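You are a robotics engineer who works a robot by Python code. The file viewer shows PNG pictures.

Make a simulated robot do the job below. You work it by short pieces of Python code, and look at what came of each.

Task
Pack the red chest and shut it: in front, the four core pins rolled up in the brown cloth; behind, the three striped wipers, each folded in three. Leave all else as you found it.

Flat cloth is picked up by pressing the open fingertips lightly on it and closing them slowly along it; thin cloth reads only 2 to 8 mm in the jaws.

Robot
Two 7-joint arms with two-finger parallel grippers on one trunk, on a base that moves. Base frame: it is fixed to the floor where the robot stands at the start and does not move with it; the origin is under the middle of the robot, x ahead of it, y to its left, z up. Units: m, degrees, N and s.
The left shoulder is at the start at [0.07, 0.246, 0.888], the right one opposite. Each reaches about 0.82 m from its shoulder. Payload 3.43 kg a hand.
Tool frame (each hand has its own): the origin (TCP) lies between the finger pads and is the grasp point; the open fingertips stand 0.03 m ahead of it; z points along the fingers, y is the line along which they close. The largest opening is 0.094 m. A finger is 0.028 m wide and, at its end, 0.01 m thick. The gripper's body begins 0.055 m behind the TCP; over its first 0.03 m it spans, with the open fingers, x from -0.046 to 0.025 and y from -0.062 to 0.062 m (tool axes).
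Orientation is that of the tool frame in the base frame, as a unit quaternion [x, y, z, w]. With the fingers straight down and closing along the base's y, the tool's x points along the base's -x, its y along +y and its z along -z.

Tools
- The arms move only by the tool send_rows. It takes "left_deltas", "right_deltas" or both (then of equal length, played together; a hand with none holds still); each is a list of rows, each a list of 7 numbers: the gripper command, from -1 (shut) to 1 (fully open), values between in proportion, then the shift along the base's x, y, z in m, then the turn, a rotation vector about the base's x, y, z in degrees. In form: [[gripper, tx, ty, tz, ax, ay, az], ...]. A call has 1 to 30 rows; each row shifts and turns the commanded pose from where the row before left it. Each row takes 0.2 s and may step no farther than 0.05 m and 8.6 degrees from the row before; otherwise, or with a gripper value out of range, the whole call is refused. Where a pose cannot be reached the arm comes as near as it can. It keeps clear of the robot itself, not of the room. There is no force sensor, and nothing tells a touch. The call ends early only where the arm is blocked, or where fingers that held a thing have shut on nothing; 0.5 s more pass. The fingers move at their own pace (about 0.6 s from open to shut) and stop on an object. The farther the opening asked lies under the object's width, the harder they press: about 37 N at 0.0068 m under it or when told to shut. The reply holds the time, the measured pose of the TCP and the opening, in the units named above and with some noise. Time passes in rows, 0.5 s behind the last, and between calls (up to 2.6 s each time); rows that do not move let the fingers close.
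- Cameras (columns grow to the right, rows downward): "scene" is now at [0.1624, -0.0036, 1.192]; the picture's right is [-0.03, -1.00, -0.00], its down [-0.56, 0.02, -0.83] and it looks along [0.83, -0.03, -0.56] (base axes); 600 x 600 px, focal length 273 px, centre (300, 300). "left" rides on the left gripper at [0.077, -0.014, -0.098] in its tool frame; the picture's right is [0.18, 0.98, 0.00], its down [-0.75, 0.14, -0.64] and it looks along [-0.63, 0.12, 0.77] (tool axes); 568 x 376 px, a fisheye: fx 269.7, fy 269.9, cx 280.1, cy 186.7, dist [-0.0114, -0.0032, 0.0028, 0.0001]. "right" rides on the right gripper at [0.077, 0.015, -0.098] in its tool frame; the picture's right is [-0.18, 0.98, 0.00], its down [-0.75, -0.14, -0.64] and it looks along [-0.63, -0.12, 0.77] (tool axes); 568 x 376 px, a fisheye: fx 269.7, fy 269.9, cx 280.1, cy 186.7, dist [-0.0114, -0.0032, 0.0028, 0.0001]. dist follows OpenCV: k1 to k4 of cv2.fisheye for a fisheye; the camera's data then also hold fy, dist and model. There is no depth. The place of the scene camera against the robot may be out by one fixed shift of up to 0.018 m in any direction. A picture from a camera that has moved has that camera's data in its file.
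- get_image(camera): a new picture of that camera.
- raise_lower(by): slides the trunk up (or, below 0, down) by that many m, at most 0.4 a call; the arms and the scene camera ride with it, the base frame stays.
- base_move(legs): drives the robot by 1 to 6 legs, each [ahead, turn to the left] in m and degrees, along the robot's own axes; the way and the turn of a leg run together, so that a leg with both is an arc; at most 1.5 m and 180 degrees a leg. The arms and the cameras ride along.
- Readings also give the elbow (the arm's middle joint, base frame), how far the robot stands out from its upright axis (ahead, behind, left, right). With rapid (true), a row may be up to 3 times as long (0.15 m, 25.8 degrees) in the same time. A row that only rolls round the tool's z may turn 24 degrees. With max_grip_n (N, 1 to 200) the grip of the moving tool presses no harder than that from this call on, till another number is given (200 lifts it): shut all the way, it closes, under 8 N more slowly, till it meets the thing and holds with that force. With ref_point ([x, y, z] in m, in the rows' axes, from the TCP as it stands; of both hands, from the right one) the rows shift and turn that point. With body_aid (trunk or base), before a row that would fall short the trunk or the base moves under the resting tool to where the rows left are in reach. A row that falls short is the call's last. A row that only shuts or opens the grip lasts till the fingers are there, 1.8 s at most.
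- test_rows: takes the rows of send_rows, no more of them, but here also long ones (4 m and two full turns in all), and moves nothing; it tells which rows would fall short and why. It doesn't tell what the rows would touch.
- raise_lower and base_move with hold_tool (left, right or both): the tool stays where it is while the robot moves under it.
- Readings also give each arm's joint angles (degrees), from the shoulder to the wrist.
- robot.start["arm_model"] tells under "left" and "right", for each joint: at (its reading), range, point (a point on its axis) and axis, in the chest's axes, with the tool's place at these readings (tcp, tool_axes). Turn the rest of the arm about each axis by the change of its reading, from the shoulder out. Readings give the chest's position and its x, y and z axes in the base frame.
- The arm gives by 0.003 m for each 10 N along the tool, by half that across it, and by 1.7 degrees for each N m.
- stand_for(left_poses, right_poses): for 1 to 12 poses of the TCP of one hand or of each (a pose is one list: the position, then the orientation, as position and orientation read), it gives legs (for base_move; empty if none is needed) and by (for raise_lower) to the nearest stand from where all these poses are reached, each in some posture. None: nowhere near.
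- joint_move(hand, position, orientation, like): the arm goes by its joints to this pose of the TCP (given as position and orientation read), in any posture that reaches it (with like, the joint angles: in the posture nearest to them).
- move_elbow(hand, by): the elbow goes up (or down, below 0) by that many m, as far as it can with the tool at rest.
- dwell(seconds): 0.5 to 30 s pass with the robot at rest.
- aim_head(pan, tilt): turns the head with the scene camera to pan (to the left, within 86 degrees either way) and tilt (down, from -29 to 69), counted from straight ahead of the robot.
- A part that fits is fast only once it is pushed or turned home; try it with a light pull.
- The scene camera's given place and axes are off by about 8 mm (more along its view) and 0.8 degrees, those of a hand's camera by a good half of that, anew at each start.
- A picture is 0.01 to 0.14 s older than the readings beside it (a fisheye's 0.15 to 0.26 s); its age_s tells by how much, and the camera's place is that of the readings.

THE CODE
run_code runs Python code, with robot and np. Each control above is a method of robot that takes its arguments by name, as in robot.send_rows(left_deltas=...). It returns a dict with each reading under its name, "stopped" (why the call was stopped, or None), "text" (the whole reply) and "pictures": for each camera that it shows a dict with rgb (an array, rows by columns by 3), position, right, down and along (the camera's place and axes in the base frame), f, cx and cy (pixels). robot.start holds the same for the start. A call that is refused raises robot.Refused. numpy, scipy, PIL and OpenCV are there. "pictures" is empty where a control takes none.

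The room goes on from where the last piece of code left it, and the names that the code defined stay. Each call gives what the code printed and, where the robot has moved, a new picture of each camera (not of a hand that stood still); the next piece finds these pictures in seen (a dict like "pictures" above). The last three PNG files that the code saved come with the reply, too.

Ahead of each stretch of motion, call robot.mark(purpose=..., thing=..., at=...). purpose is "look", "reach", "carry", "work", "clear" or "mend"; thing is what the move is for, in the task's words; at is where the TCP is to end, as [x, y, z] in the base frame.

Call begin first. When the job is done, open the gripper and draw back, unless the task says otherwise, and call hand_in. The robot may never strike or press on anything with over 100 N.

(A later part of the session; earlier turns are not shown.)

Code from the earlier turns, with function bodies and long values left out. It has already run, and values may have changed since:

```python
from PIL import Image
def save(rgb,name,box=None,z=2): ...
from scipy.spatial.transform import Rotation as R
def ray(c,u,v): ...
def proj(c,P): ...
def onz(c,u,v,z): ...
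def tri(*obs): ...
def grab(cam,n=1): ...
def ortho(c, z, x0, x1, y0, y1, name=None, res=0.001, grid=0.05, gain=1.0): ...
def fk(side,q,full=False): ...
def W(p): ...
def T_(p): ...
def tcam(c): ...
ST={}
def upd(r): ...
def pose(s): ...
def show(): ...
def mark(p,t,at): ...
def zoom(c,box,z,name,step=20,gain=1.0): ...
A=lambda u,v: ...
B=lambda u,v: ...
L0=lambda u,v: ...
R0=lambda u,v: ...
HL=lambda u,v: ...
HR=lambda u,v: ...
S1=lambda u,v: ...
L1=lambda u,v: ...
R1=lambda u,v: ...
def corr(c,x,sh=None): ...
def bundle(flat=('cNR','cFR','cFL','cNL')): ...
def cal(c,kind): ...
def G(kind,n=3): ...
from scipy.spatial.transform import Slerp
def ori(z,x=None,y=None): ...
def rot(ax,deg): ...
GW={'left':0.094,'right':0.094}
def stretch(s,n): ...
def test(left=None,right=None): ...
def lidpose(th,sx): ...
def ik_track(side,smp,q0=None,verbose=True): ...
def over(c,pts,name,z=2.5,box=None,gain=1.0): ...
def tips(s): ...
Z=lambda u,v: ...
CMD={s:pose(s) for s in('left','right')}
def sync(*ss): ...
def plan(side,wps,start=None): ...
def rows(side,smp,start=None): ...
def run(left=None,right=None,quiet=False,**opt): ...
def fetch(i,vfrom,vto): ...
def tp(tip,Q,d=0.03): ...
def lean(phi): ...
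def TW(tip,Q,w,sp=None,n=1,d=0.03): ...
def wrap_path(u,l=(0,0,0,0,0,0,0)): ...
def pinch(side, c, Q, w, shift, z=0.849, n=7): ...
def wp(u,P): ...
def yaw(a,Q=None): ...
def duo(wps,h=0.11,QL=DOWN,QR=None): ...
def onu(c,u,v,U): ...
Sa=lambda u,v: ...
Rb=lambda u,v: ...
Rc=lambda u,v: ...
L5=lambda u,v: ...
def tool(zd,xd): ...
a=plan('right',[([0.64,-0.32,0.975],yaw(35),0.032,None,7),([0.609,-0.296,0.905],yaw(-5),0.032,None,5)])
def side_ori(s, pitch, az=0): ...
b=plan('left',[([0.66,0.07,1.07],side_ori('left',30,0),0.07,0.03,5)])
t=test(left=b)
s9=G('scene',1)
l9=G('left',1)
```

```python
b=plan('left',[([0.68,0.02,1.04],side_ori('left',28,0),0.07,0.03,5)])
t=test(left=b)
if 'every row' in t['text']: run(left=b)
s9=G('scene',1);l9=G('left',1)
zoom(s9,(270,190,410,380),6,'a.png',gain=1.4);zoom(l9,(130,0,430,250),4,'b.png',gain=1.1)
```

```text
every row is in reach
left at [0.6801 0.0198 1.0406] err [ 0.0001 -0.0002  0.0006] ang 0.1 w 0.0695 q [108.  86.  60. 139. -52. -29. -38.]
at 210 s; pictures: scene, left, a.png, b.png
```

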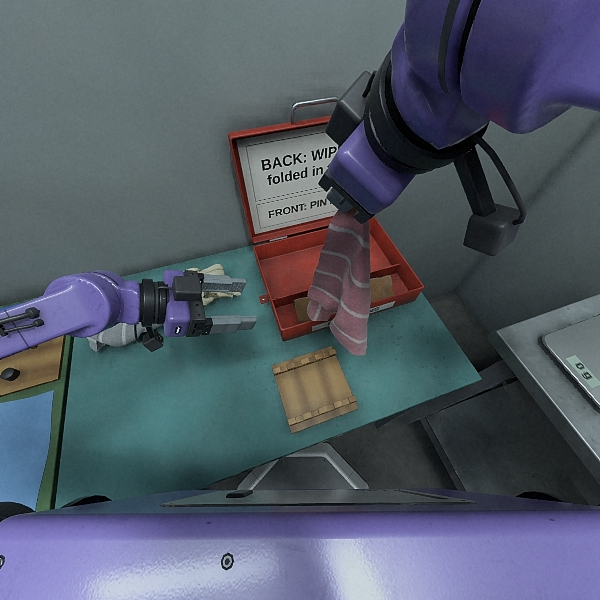

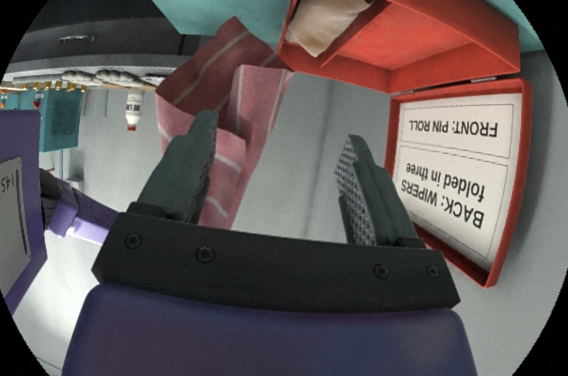

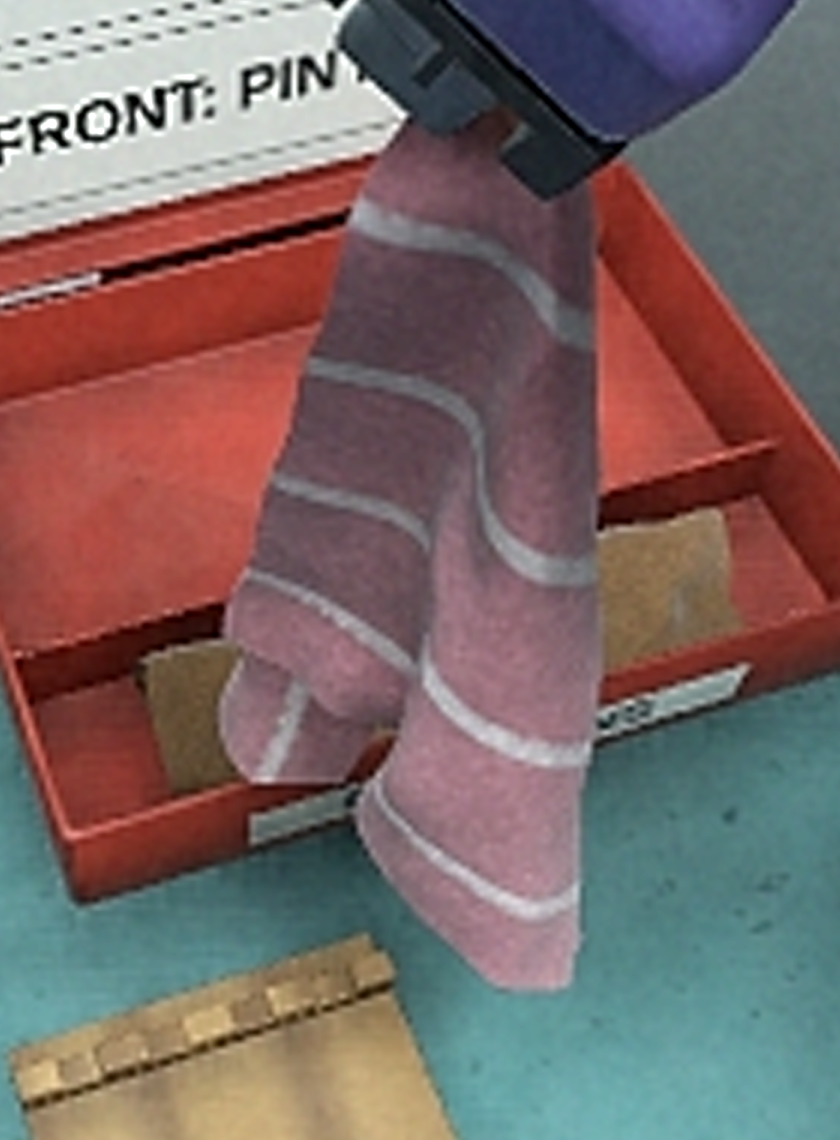

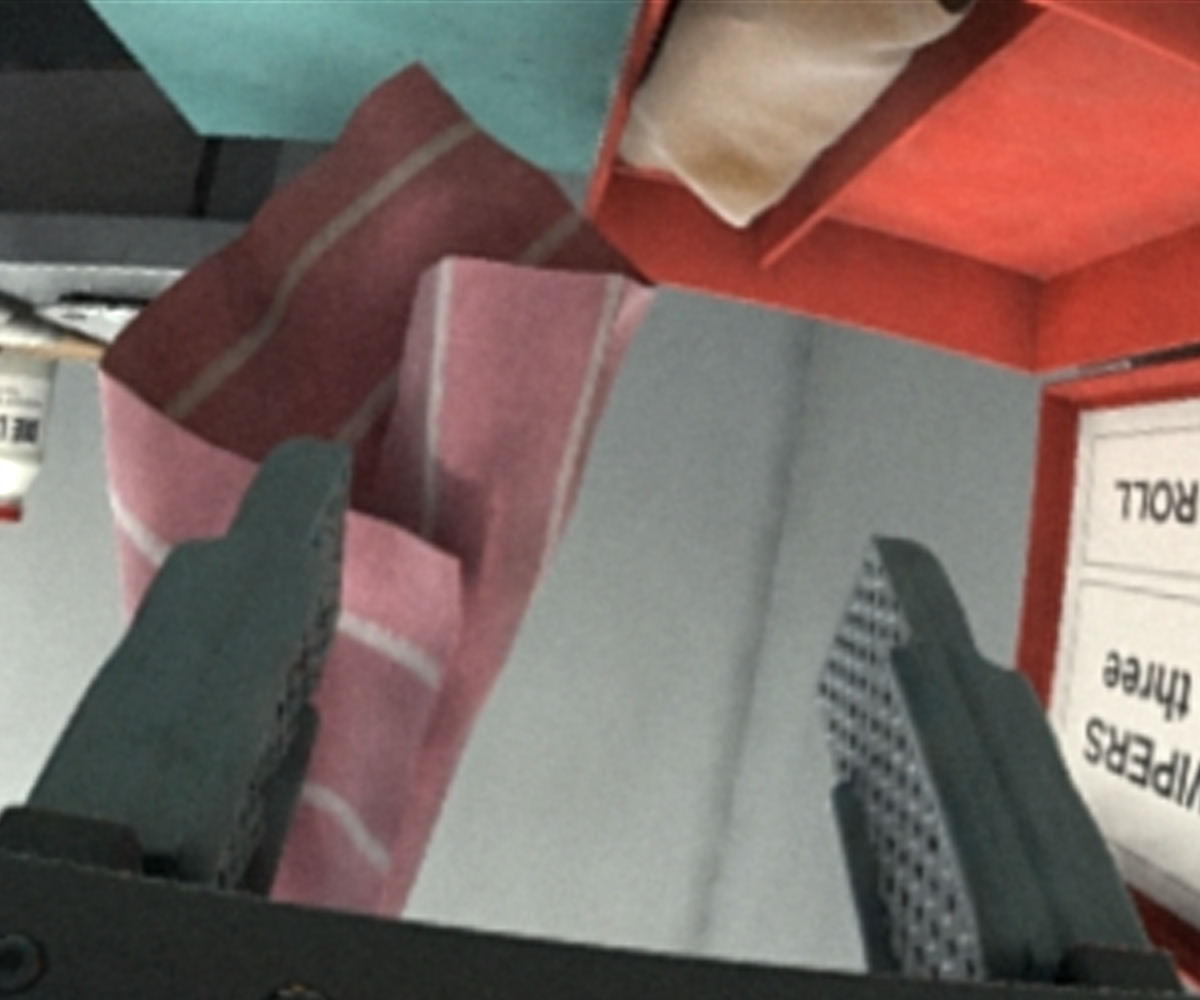

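```python
Sa=lambda u,v:(s9,270+u/6,190+v/6);Lb=lambda u,v:(l9,130+u/4,v/4)
print('tips',tips('right'))
print('C1',tri(Sa(228,642),Lb(458,560)))
print('s1 end',tri(Sa(248,577),Lb(440,680)))
print('s2 end',tri(Sa(273,483),Lb(387,865)))
print('edge',tri(Sa(290,685),Lb(350,510)),tri(Sa(262,662),Lb(400,528)))
print('front',tri(Sa(500,985),Lb(103,365)))
print('C4 stripe',tri(Sa(265,778),Lb(448,260)))
print('C3 ray',[onz(*Lb(418,63),z) for z in(0.89,0.90,0.91,0.92)])
ims=[]
for i in range(3):
    l=G('left',1);ims.append(zoom(l,(190,50,310,200),4,None,gain=1.2))
Image.fromarray(np.hstack(ims)).save('a.png')
```

```text
tips [array([ 0.6479, -0.1408,  1.2364]), array([ 0.6465, -0.1384,  1.2355])]
C1 (array([ 0.6547, -0.1098,  1.0337]), [0.0005, 0.0005])
s1 end (array([ 0.6547, -0.115 ,  1.0634]), [0.0, 0.0])
s2 end (array([ 0.6473, -0.1171,  1.1125]), [0.0001, 0.0001])
edge (array([ 0.6313, -0.1216,  1.0287]), [0.0054, 0.0054]) (array([ 0.6427, -0.117 ,  1.0303]), [0.0032, 0.0032])
front (array([ 0.5443, -0.1529,  0.9937]), [0.0007, 0.0007])
C4 stripe (array([ 0.6418, -0.1202,  0.9624]), [0.0016, 0.0016])
C3 ray [array([ 0.6157, -0.1659,  0.89  ]), array([ 0.6195, -0.1424,  0.9   ]), array([ 0.6233, -0.1189,  0.91  ]), array([ 0.627 , -0.0955,  0.92  ])]
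at 210 s; pictures: a.png
```

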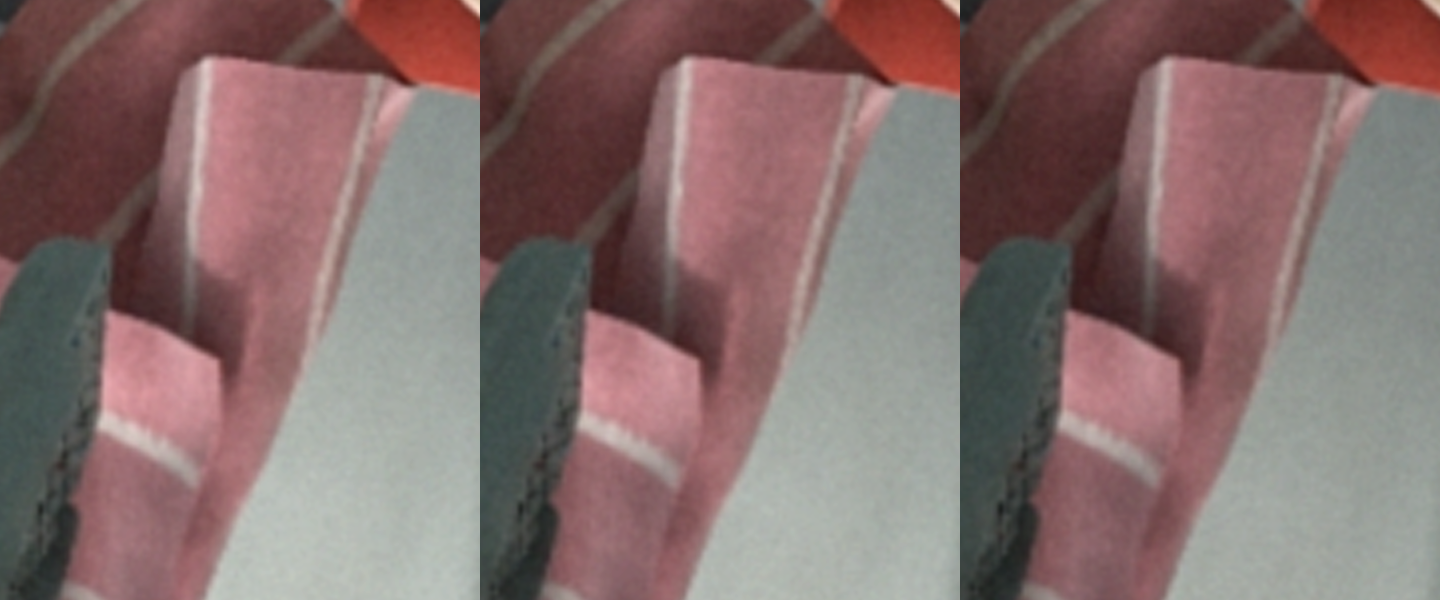

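```python
def ease(side,smp,n=None):
    full=[(*CMD[side],GW[side])]+smp;m=len(smp);n=n or int(np.ceil(m*1.35))+1
    sl=Slerp(np.arange(m+1),R.from_matrix([f[1] for f in full]));P=np.array([f[0] for f in full]);Wd=[f[2] for f in full]
    k=np.arange(n)+0.5;r=0.25*n;v=np.minimum(1,np.minimum(k/r,(n-k)/r));s=np.clip(np.cumsum(v)/v.sum()*m,0,m)
    return [(np.array([np.interp(x,np.arange(m+1),P[:,j]) for j in range(3)]),sl(x).as_matrix(),float(np.interp(x,np.arange(m+1),Wd))) for x in s]
Q0=CMD['right'][1];t0=CMD['right'][0]+Q0[:,2]*0.03;t1=np.array([0.69,-0.15,1.236])
a=ease('right',plan('right',[TW(t0+(t1-t0)*f,rot('z',90*f)@Q0,0,None,1) for f in np.linspace(0,1,12)[1:]]))
t=test(right=a)
if 'every row' in t['text']:
    mark('work','pink striped wiper',a[-1][0]);run(right=a);upd(robot.dwell(seconds=2))
    s9=G('scene',1);l9=G('left',1)
    zoom(s9,(270,190,410,380),6,'a.png',gain=1.4);zoom(l9,(160,0,460,250),4,'b.png',gain=1.1)
```

```text
every row is in reach
right at [ 0.6904 -0.1668  1.2603] err [ 0.0004  0.0005 -0.0003] ang 0.4 w 0.0029 q [  94.   30.  124.   88.  -18. -124.  -30.]
at 216 s; pictures: scene, right, a.png, b.png
```

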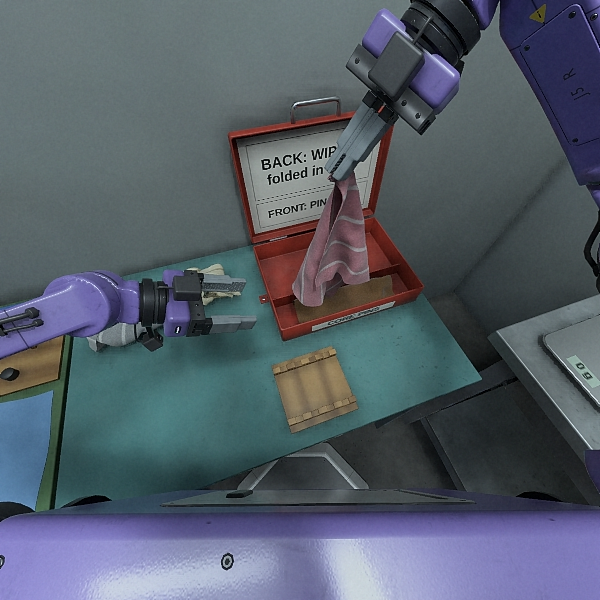

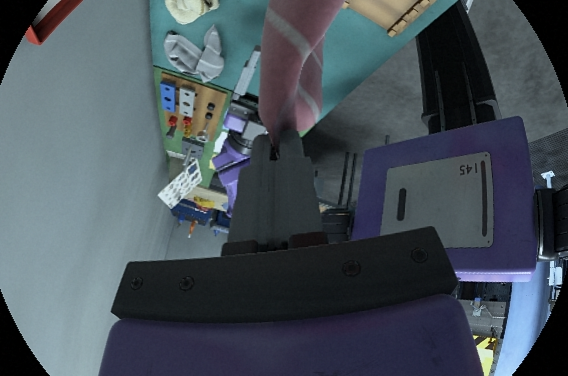

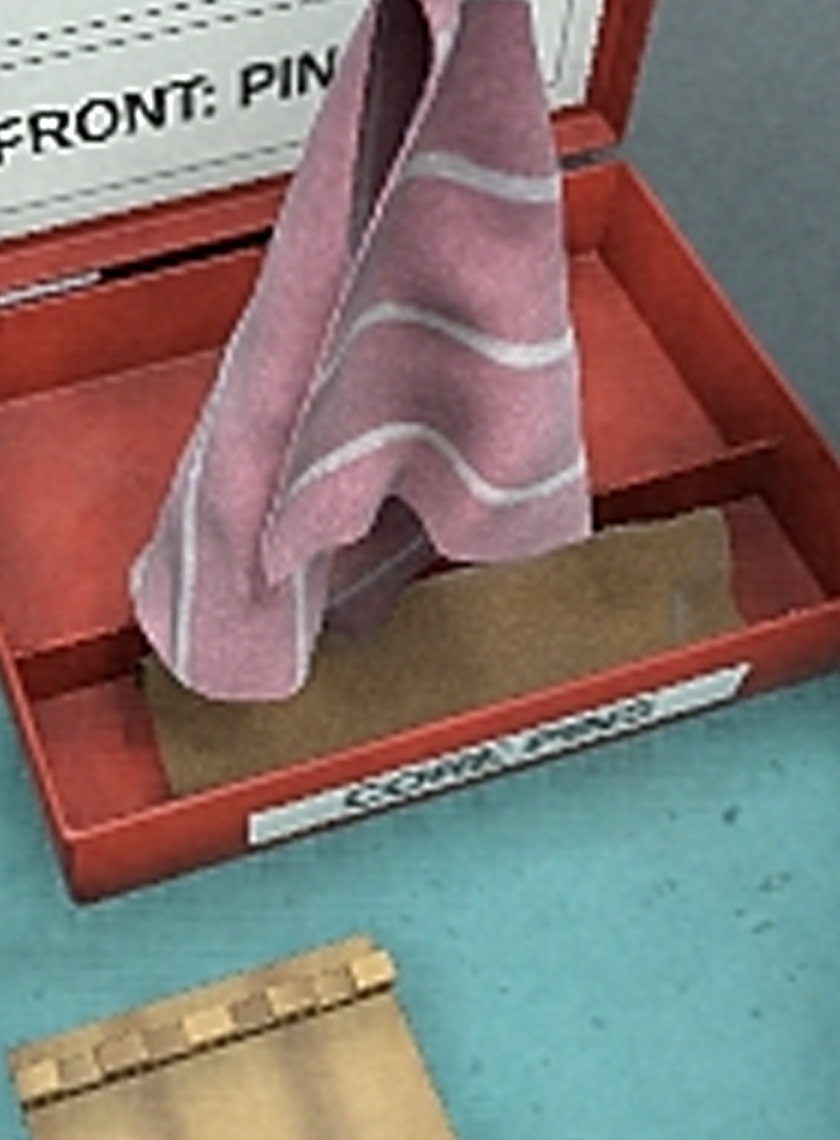

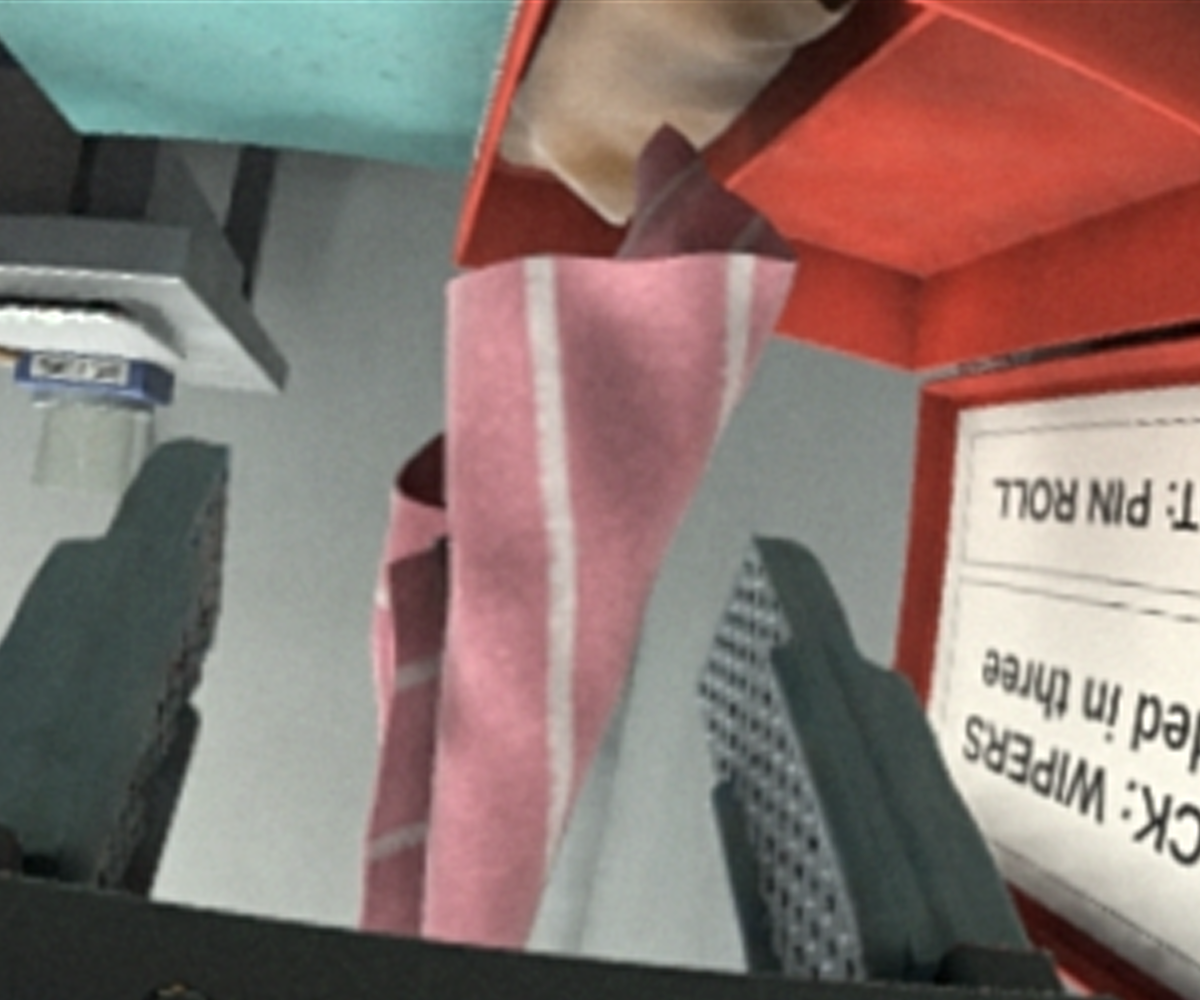

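```python
Sa=lambda u,v:(s9,270+u/6,190+v/6);Lb=lambda u,v:(l9,160+u/4,v/4)
C1=tri(Sa(268,585),Lb(388,565));print('C1',C1)
print('s1',tri(Sa(283,497),Lb(396,688)));print('s2',tri(Sa(312,395),Lb(368,856)))
print('s5 on other panel',tri(Sa(183,685),Lb(540,258)))
def onv(c,u,v,V):
    o,d=ray(c,u,v);return o+d*(V-o[1])/d[1]
print('panel silhouette',[onv(*Lb(447,560),V) for V in(-0.125,-0.135,-0.145)])
zoom(s9,(300,140,380,220),10,'a.png',gain=1.4)
l=G('left',1);zoom(l,(230,90,310,220),8,'b.png',gain=1.2)
```

```text
C1 (array([ 0.6678, -0.1274,  1.0345]), [0.0006, 0.0006])
s1 (array([ 0.6747, -0.133 ,  1.0659]), [0.0007, 0.0007])
s2 (array([ 0.6725, -0.1368,  1.1121]), [0.001, 0.001])
s5 on other panel (array([ 0.6899, -0.1083,  0.9554]), [0.0004, 0.0004])
panel silhouette [array([ 0.6815, -0.125 ,  1.0307]), array([ 0.6821, -0.135 ,  1.031 ]), array([ 0.6827, -0.145 ,  1.0314])]
at 216 s; pictures: a.png, b.png
```

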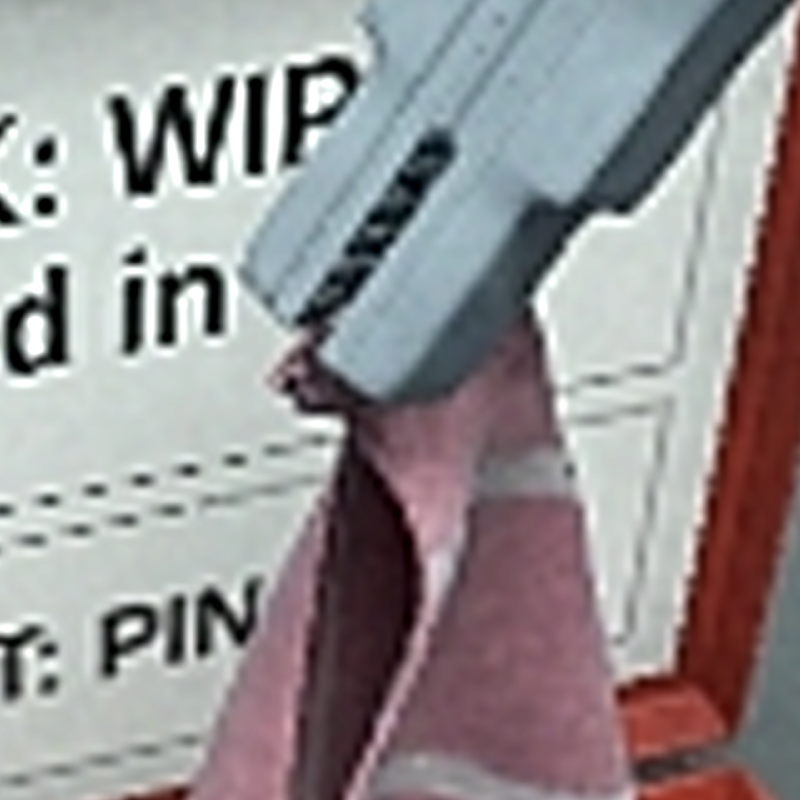

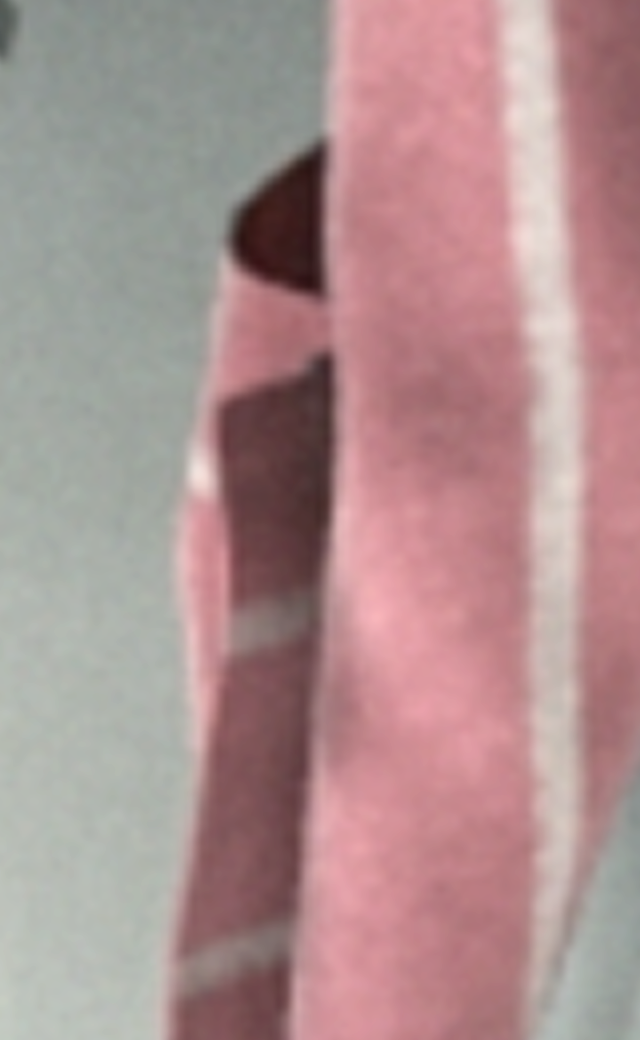

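```python
sh=np.array([0.03,-0.025,0]);C=C1[0]+sh
QG=side_ori('left',15,24);d=QG[:,2];nrm=QG[:,1];print(d,nrm)
WO=0.024
tipG=C+np.array([0,0,0.006])+d*0.018+nrm*(0.005-WO/2)
a=ease('right',plan('right',[(CMD['right'][0]+sh,None,0,None,6)]),9)
b=ease('left',plan('left',[TW(tipG-d*0.04,QG,WO,0.025,6)]),9)
t=test(left=b+plan('left',[TW(tipG,QG,WO,0.012)],b[-1]),right=a)
if 'every row' in t['text']:
    mark('reach','pink striped wiper',tp(tipG,QG));run(left=b,right=a);upd(robot.dwell(seconds=1))
    s9=G('scene',1);l9=G('left',1)
    over(s9,[C,tipG]+tips('left'),'a.png',6,(260,190,400,340),1.4);over(l9,[C,tipG+nrm*WO/2,tipG-nrm*WO/2]+tips('left'),'b.png',6,(200,40,380,220),1.1)
```

```text
[ 0.3929 -0.8824 -0.2588] [0.9135 0.4067 0.    ]
every row is in reach
left at [ 0.6708 -0.1097  1.0552] err [-0.0001 -0.0004  0.0012] ang 0.2 w 0.0255 q [  63.   55.   96.  141. -164.  -47.   81.]
right at [ 0.7203 -0.1922  1.2606] err [0.0003 0.     0.    ] ang 0.4 w 0.0029 q [  95.   29.  122.   79.  -17. -128.  -33.]
at 221 s; pictures: scene, right, left, a.png, b.png
```

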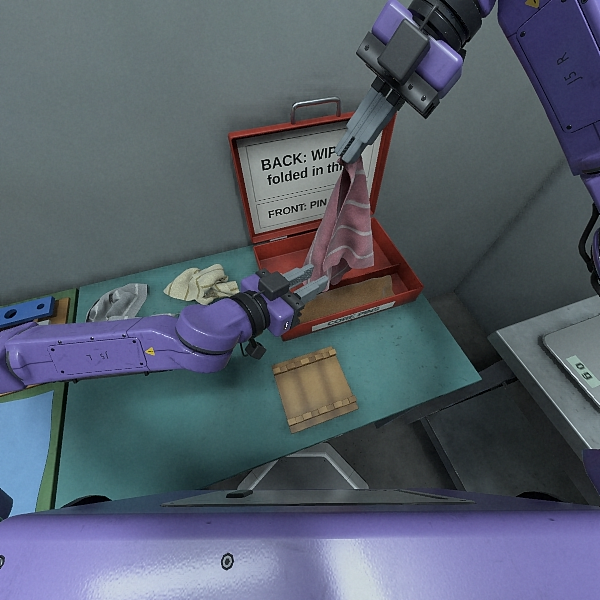

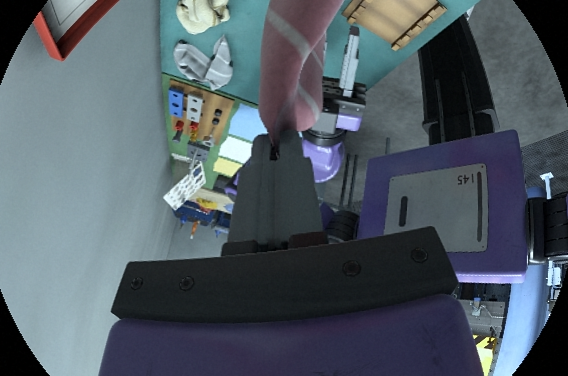

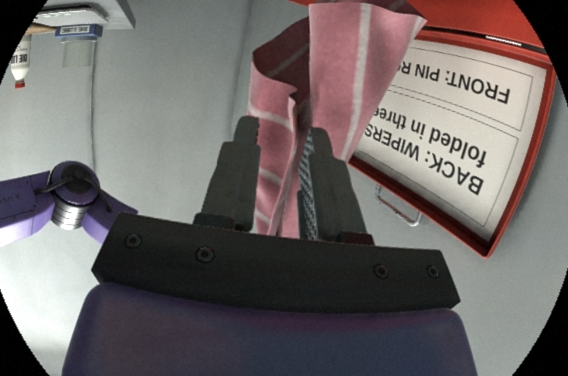

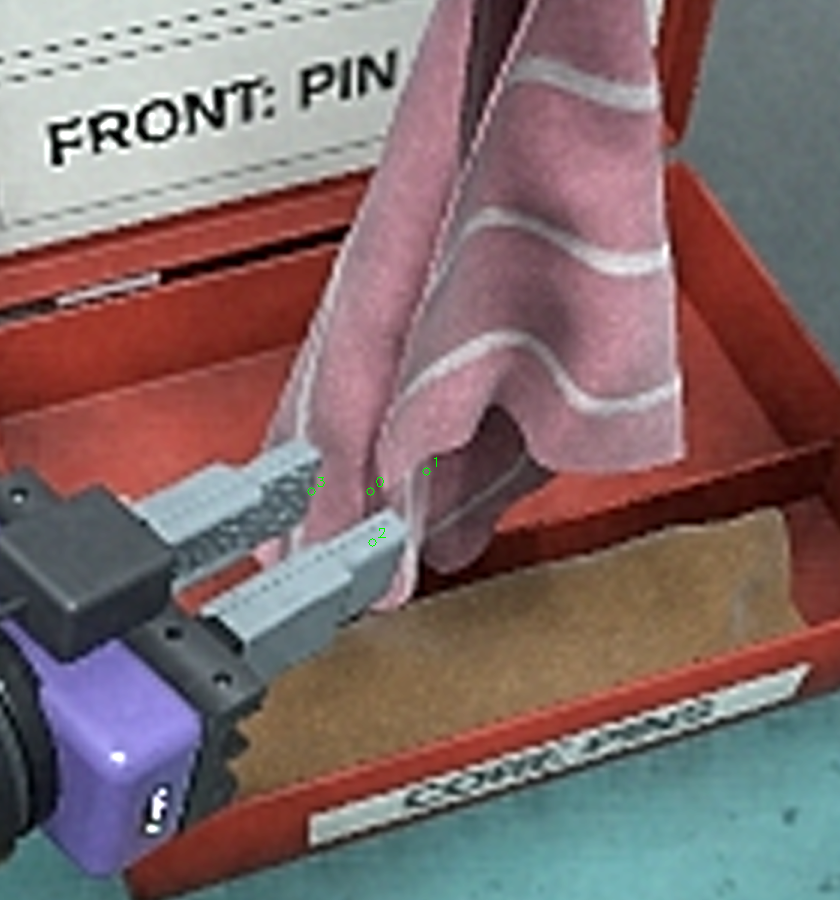

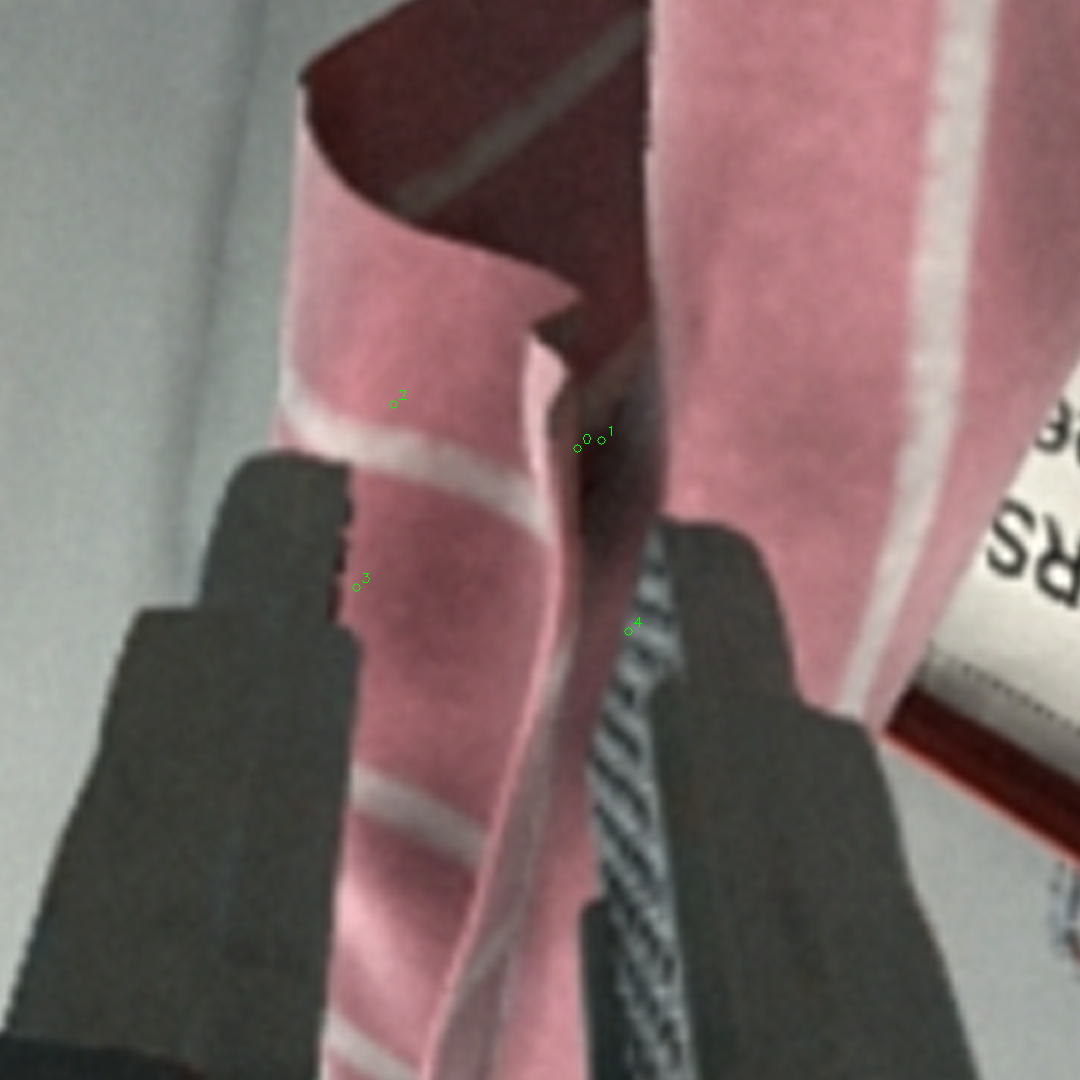

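```python
tipG=tipG+nrm*0.002
run(left=plan('left',[TW(tipG,QG,WO,0.01)]))
l9=G('left',1);zoom(l9,(200,40,380,220),5,'a.png',gain=1.2)
run(left=plan('left',[(None,None,0,None,2),(None,None,0,None,1)]))
l9=G('left',1);s9=G('scene',1);zoom(l9,(200,40,380,220),5,'b.png',gain=1.2);zoom(s9,(260,190,400,340),6,'c.png',gain=1.4)
```

```text
left at [ 0.688  -0.1446  1.0446] err [-0.0005 -0.0007  0.001 ] ang 0.2 w 0.0255 q [  64.   47.   96.  133. -164.  -47.   81.]
left at [ 0.6883 -0.1443  1.0442] err [-0.0002 -0.0005  0.0006] ang 0.3 w 0.0019 q [  64.   47.   96.  133. -164.  -47.   81.]
at 225 s; pictures: scene, left, a.png, b.png, c.png
```

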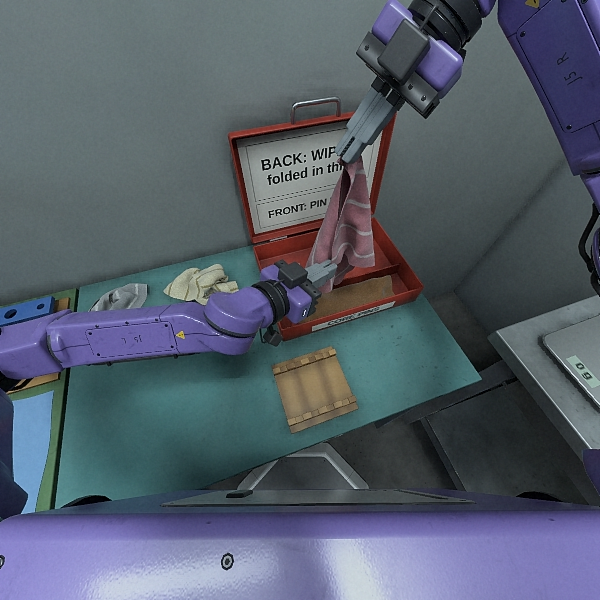

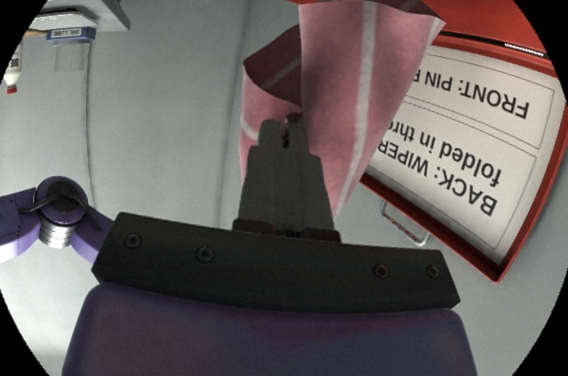

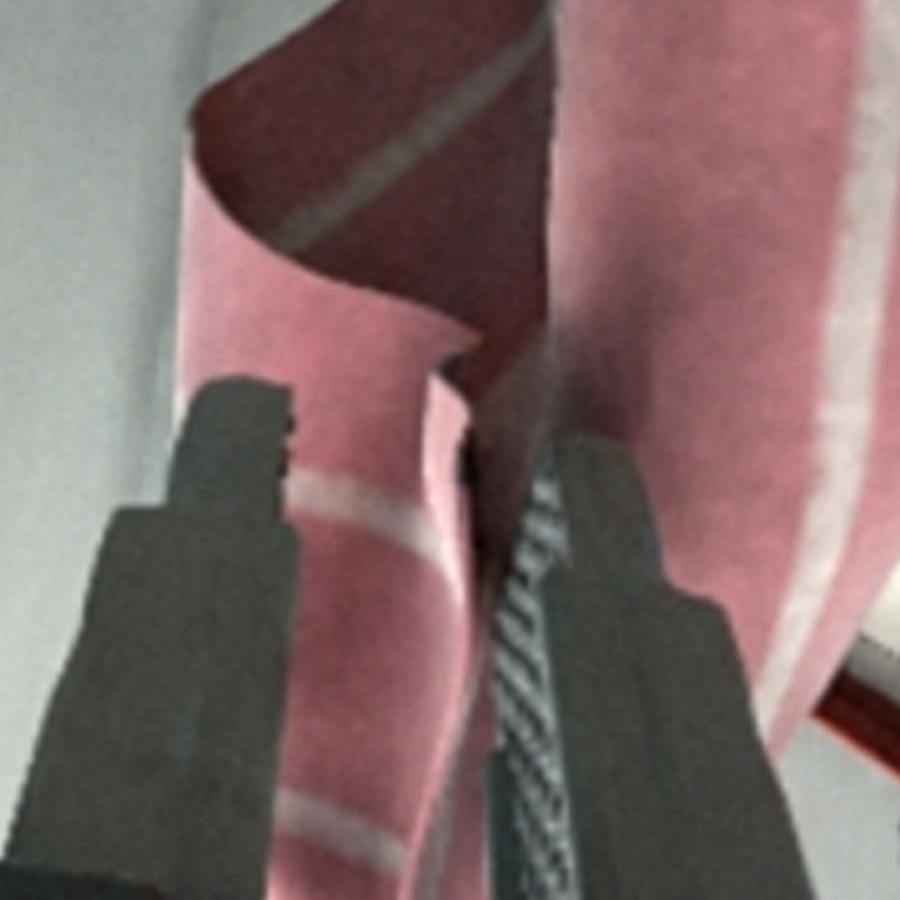

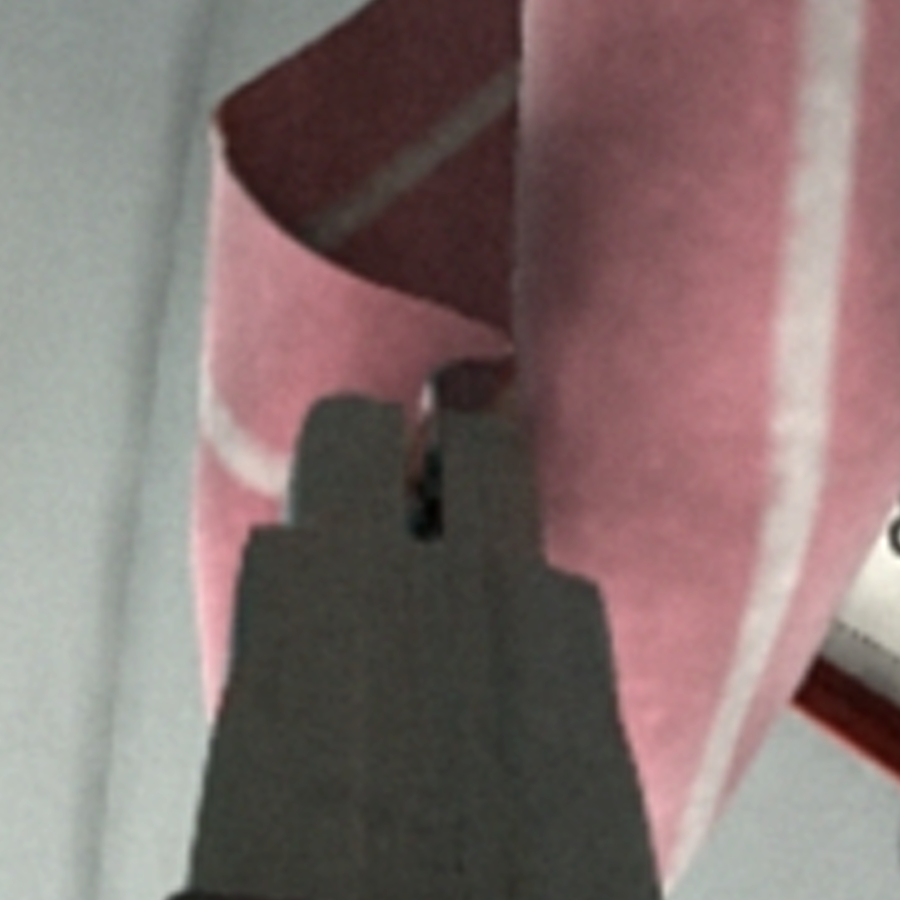

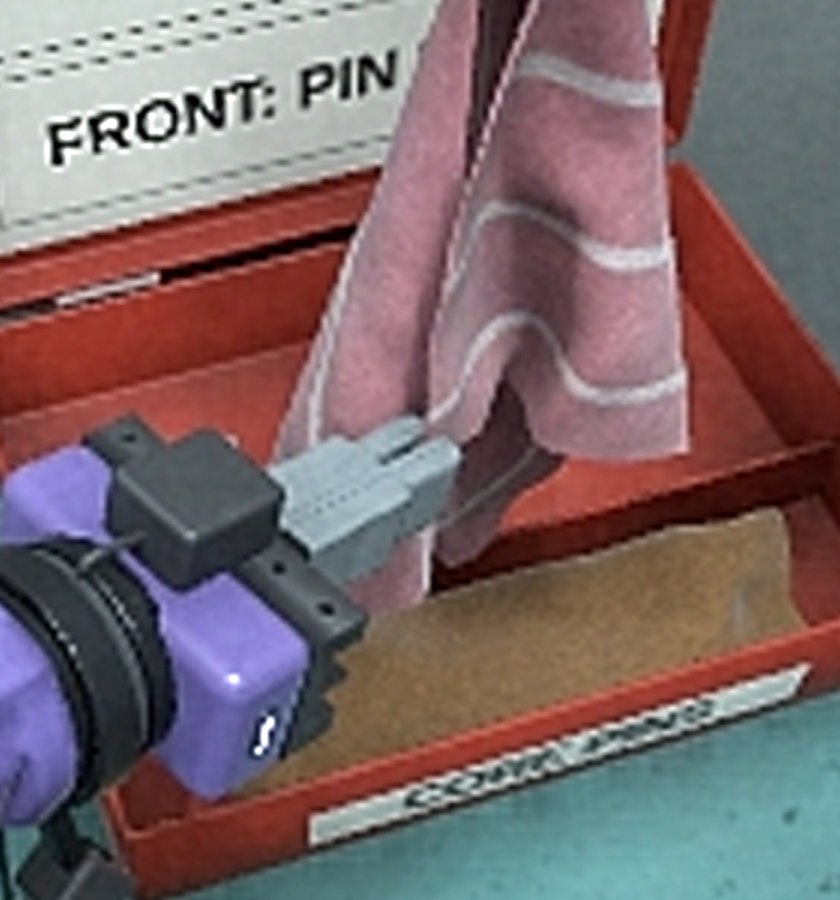

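```python
def hold_ori(s,inw,fwd):
    base=yaw(-90) if s=='left' else yaw(90)
    return rot('v',-fwd)@rot('u',-inw if s=='left' else inw)@base
def tipc(s): return CMD[s][0]+CMD[s][1][:,2]*0.03
def qlerp(Q0,Q1,f): return R.from_rotvec(R.from_matrix(Q1@Q0.T).as_rotvec()*f).as_matrix()@Q0
def level(c1,h1,QL1,QR1,n=16):
    l0,r0=tipc('left'),tipc('right');c0=(l0+r0)/2;e0=(l0-r0)/2;h0=np.linalg.norm(e0);e0/=h0;e1=np.array([0,1.,0])
    ang=np.arccos(e0@e1);L=[];Rr=[];c1=np.array(c1,float)
    for f in np.linspace(0,1,n+1)[1:]:
        e=(np.sin((1-f)*ang)*e0+np.sin(f*ang)*e1)/np.sin(ang);c=c0+(c1-c0)*f;c[2]=c0[2]+(c1[2]-c0[2])*np.sin(f*np.pi/2)+0.015*np.sin(f*np.pi);h=h0+(h1-h0)*min(1,3*f)
        L.append(TW(c+e*h,qlerp(CMD['left'][1],QL1,f),0,1));Rr.append(TW(c-e*h,qlerp(CMD['right'][1],QR1,f),0,1))
    return ease('left',plan('left',L),n+5),ease('right',plan('right',Rr),n+5)
b,a=level([0.77,-0.244,1.195],0.095,hold_ori('left',20,25),hold_ori('right',25,25))
t=test(left=b,right=a)
if 'every row' in t['text']:
    mark('work','pink striped wiper',a[-1][0]);run(left=b,right=a)
    s9=G('scene',1);l9=G('left',1);r9=G('right',1)
    zoom(s9,(250,90,470,340),4.5,'a.png',gain=1.4)
```

```text
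every row is in reach
left at [ 0.7578 -0.1398  1.2211] err [-0.0003 -0.001   0.0006] ang 0.3 w 0.0019 q [117.  26.  92.  99. -60. -96.  28.]
right at [ 0.7588 -0.3507  1.2203] err [0.0003 0.001  0.0007] ang 0.2 w 0.0029 q [  89.   47.  124.   84.  -42. -112.  -37.]
at 230 s; pictures: scene, right, left, a.png
```

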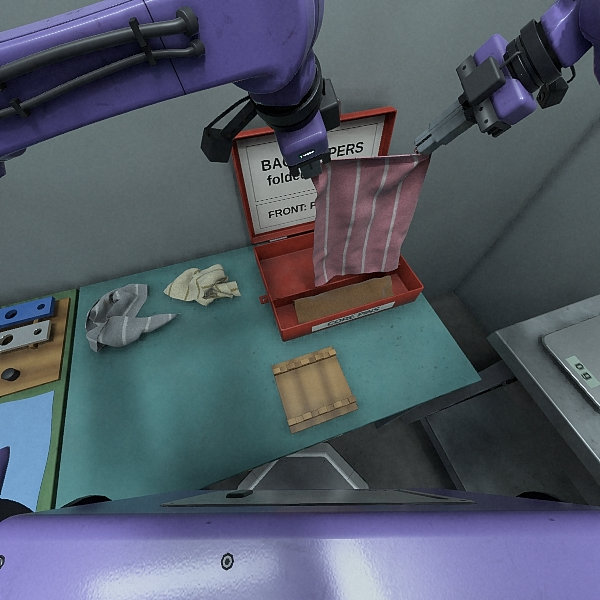

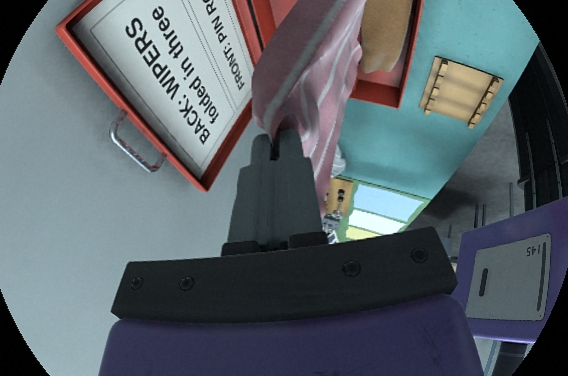

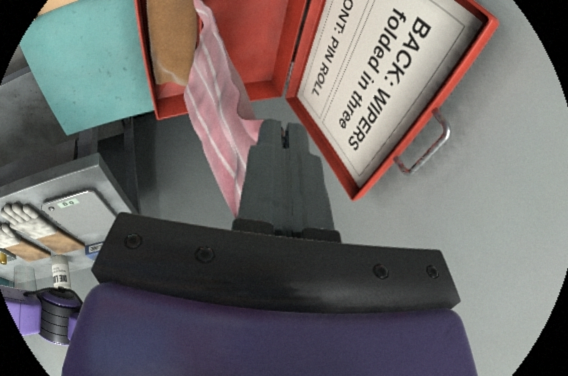

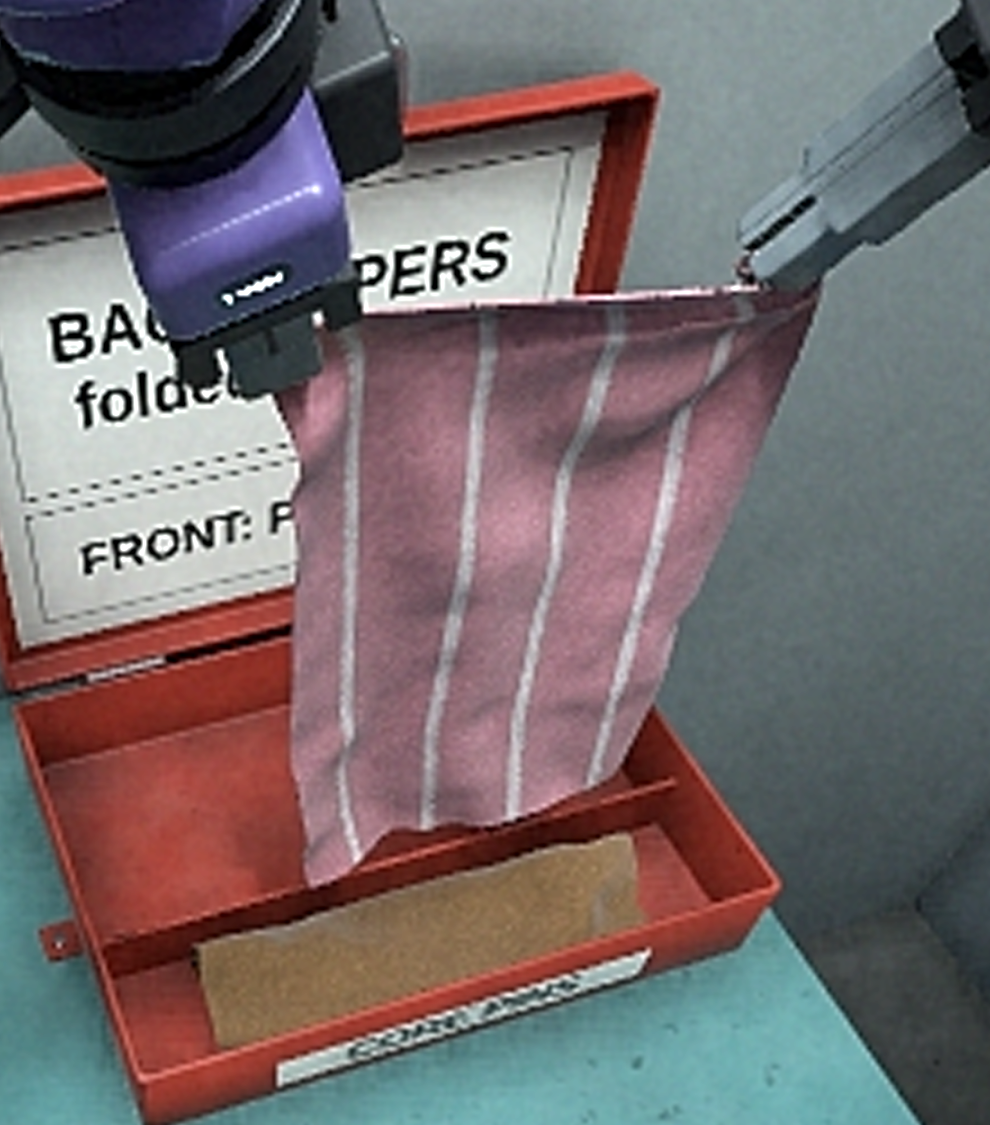

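```python
s9=G('scene',2);l9=G('left',1);r9=G('right',1)
zoom(r9,(220,0,400,230),5,'a.png',gain=1.3);zoom(l9,(160,0,320,230),5,'b.png',gain=1.1);zoom(s9,(370,130,450,290),7,'c.png',gain=1.5)
print([onu(s9,250+u/4.5,90+v/4.5,0.77) for u,v in[(308,888),(360,862),(428,828),(512,820),(592,788),(612,780),(818,290),(280,398)]])
```

```text
[array([ 0.77  , -0.1835,  0.8736]), array([ 0.77  , -0.2136,  0.8849]), array([ 0.77  , -0.2523,  0.8993]), array([ 0.77  , -0.3065,  0.8842]), array([ 0.77  , -0.3544,  0.8937]), array([ 0.77  , -0.3664,  0.8961]), array([ 0.77  , -0.3682,  1.1777]), array([ 0.77  , -0.1545,  1.1794])]
at 234 s; pictures: a.png, b.png, c.png
```

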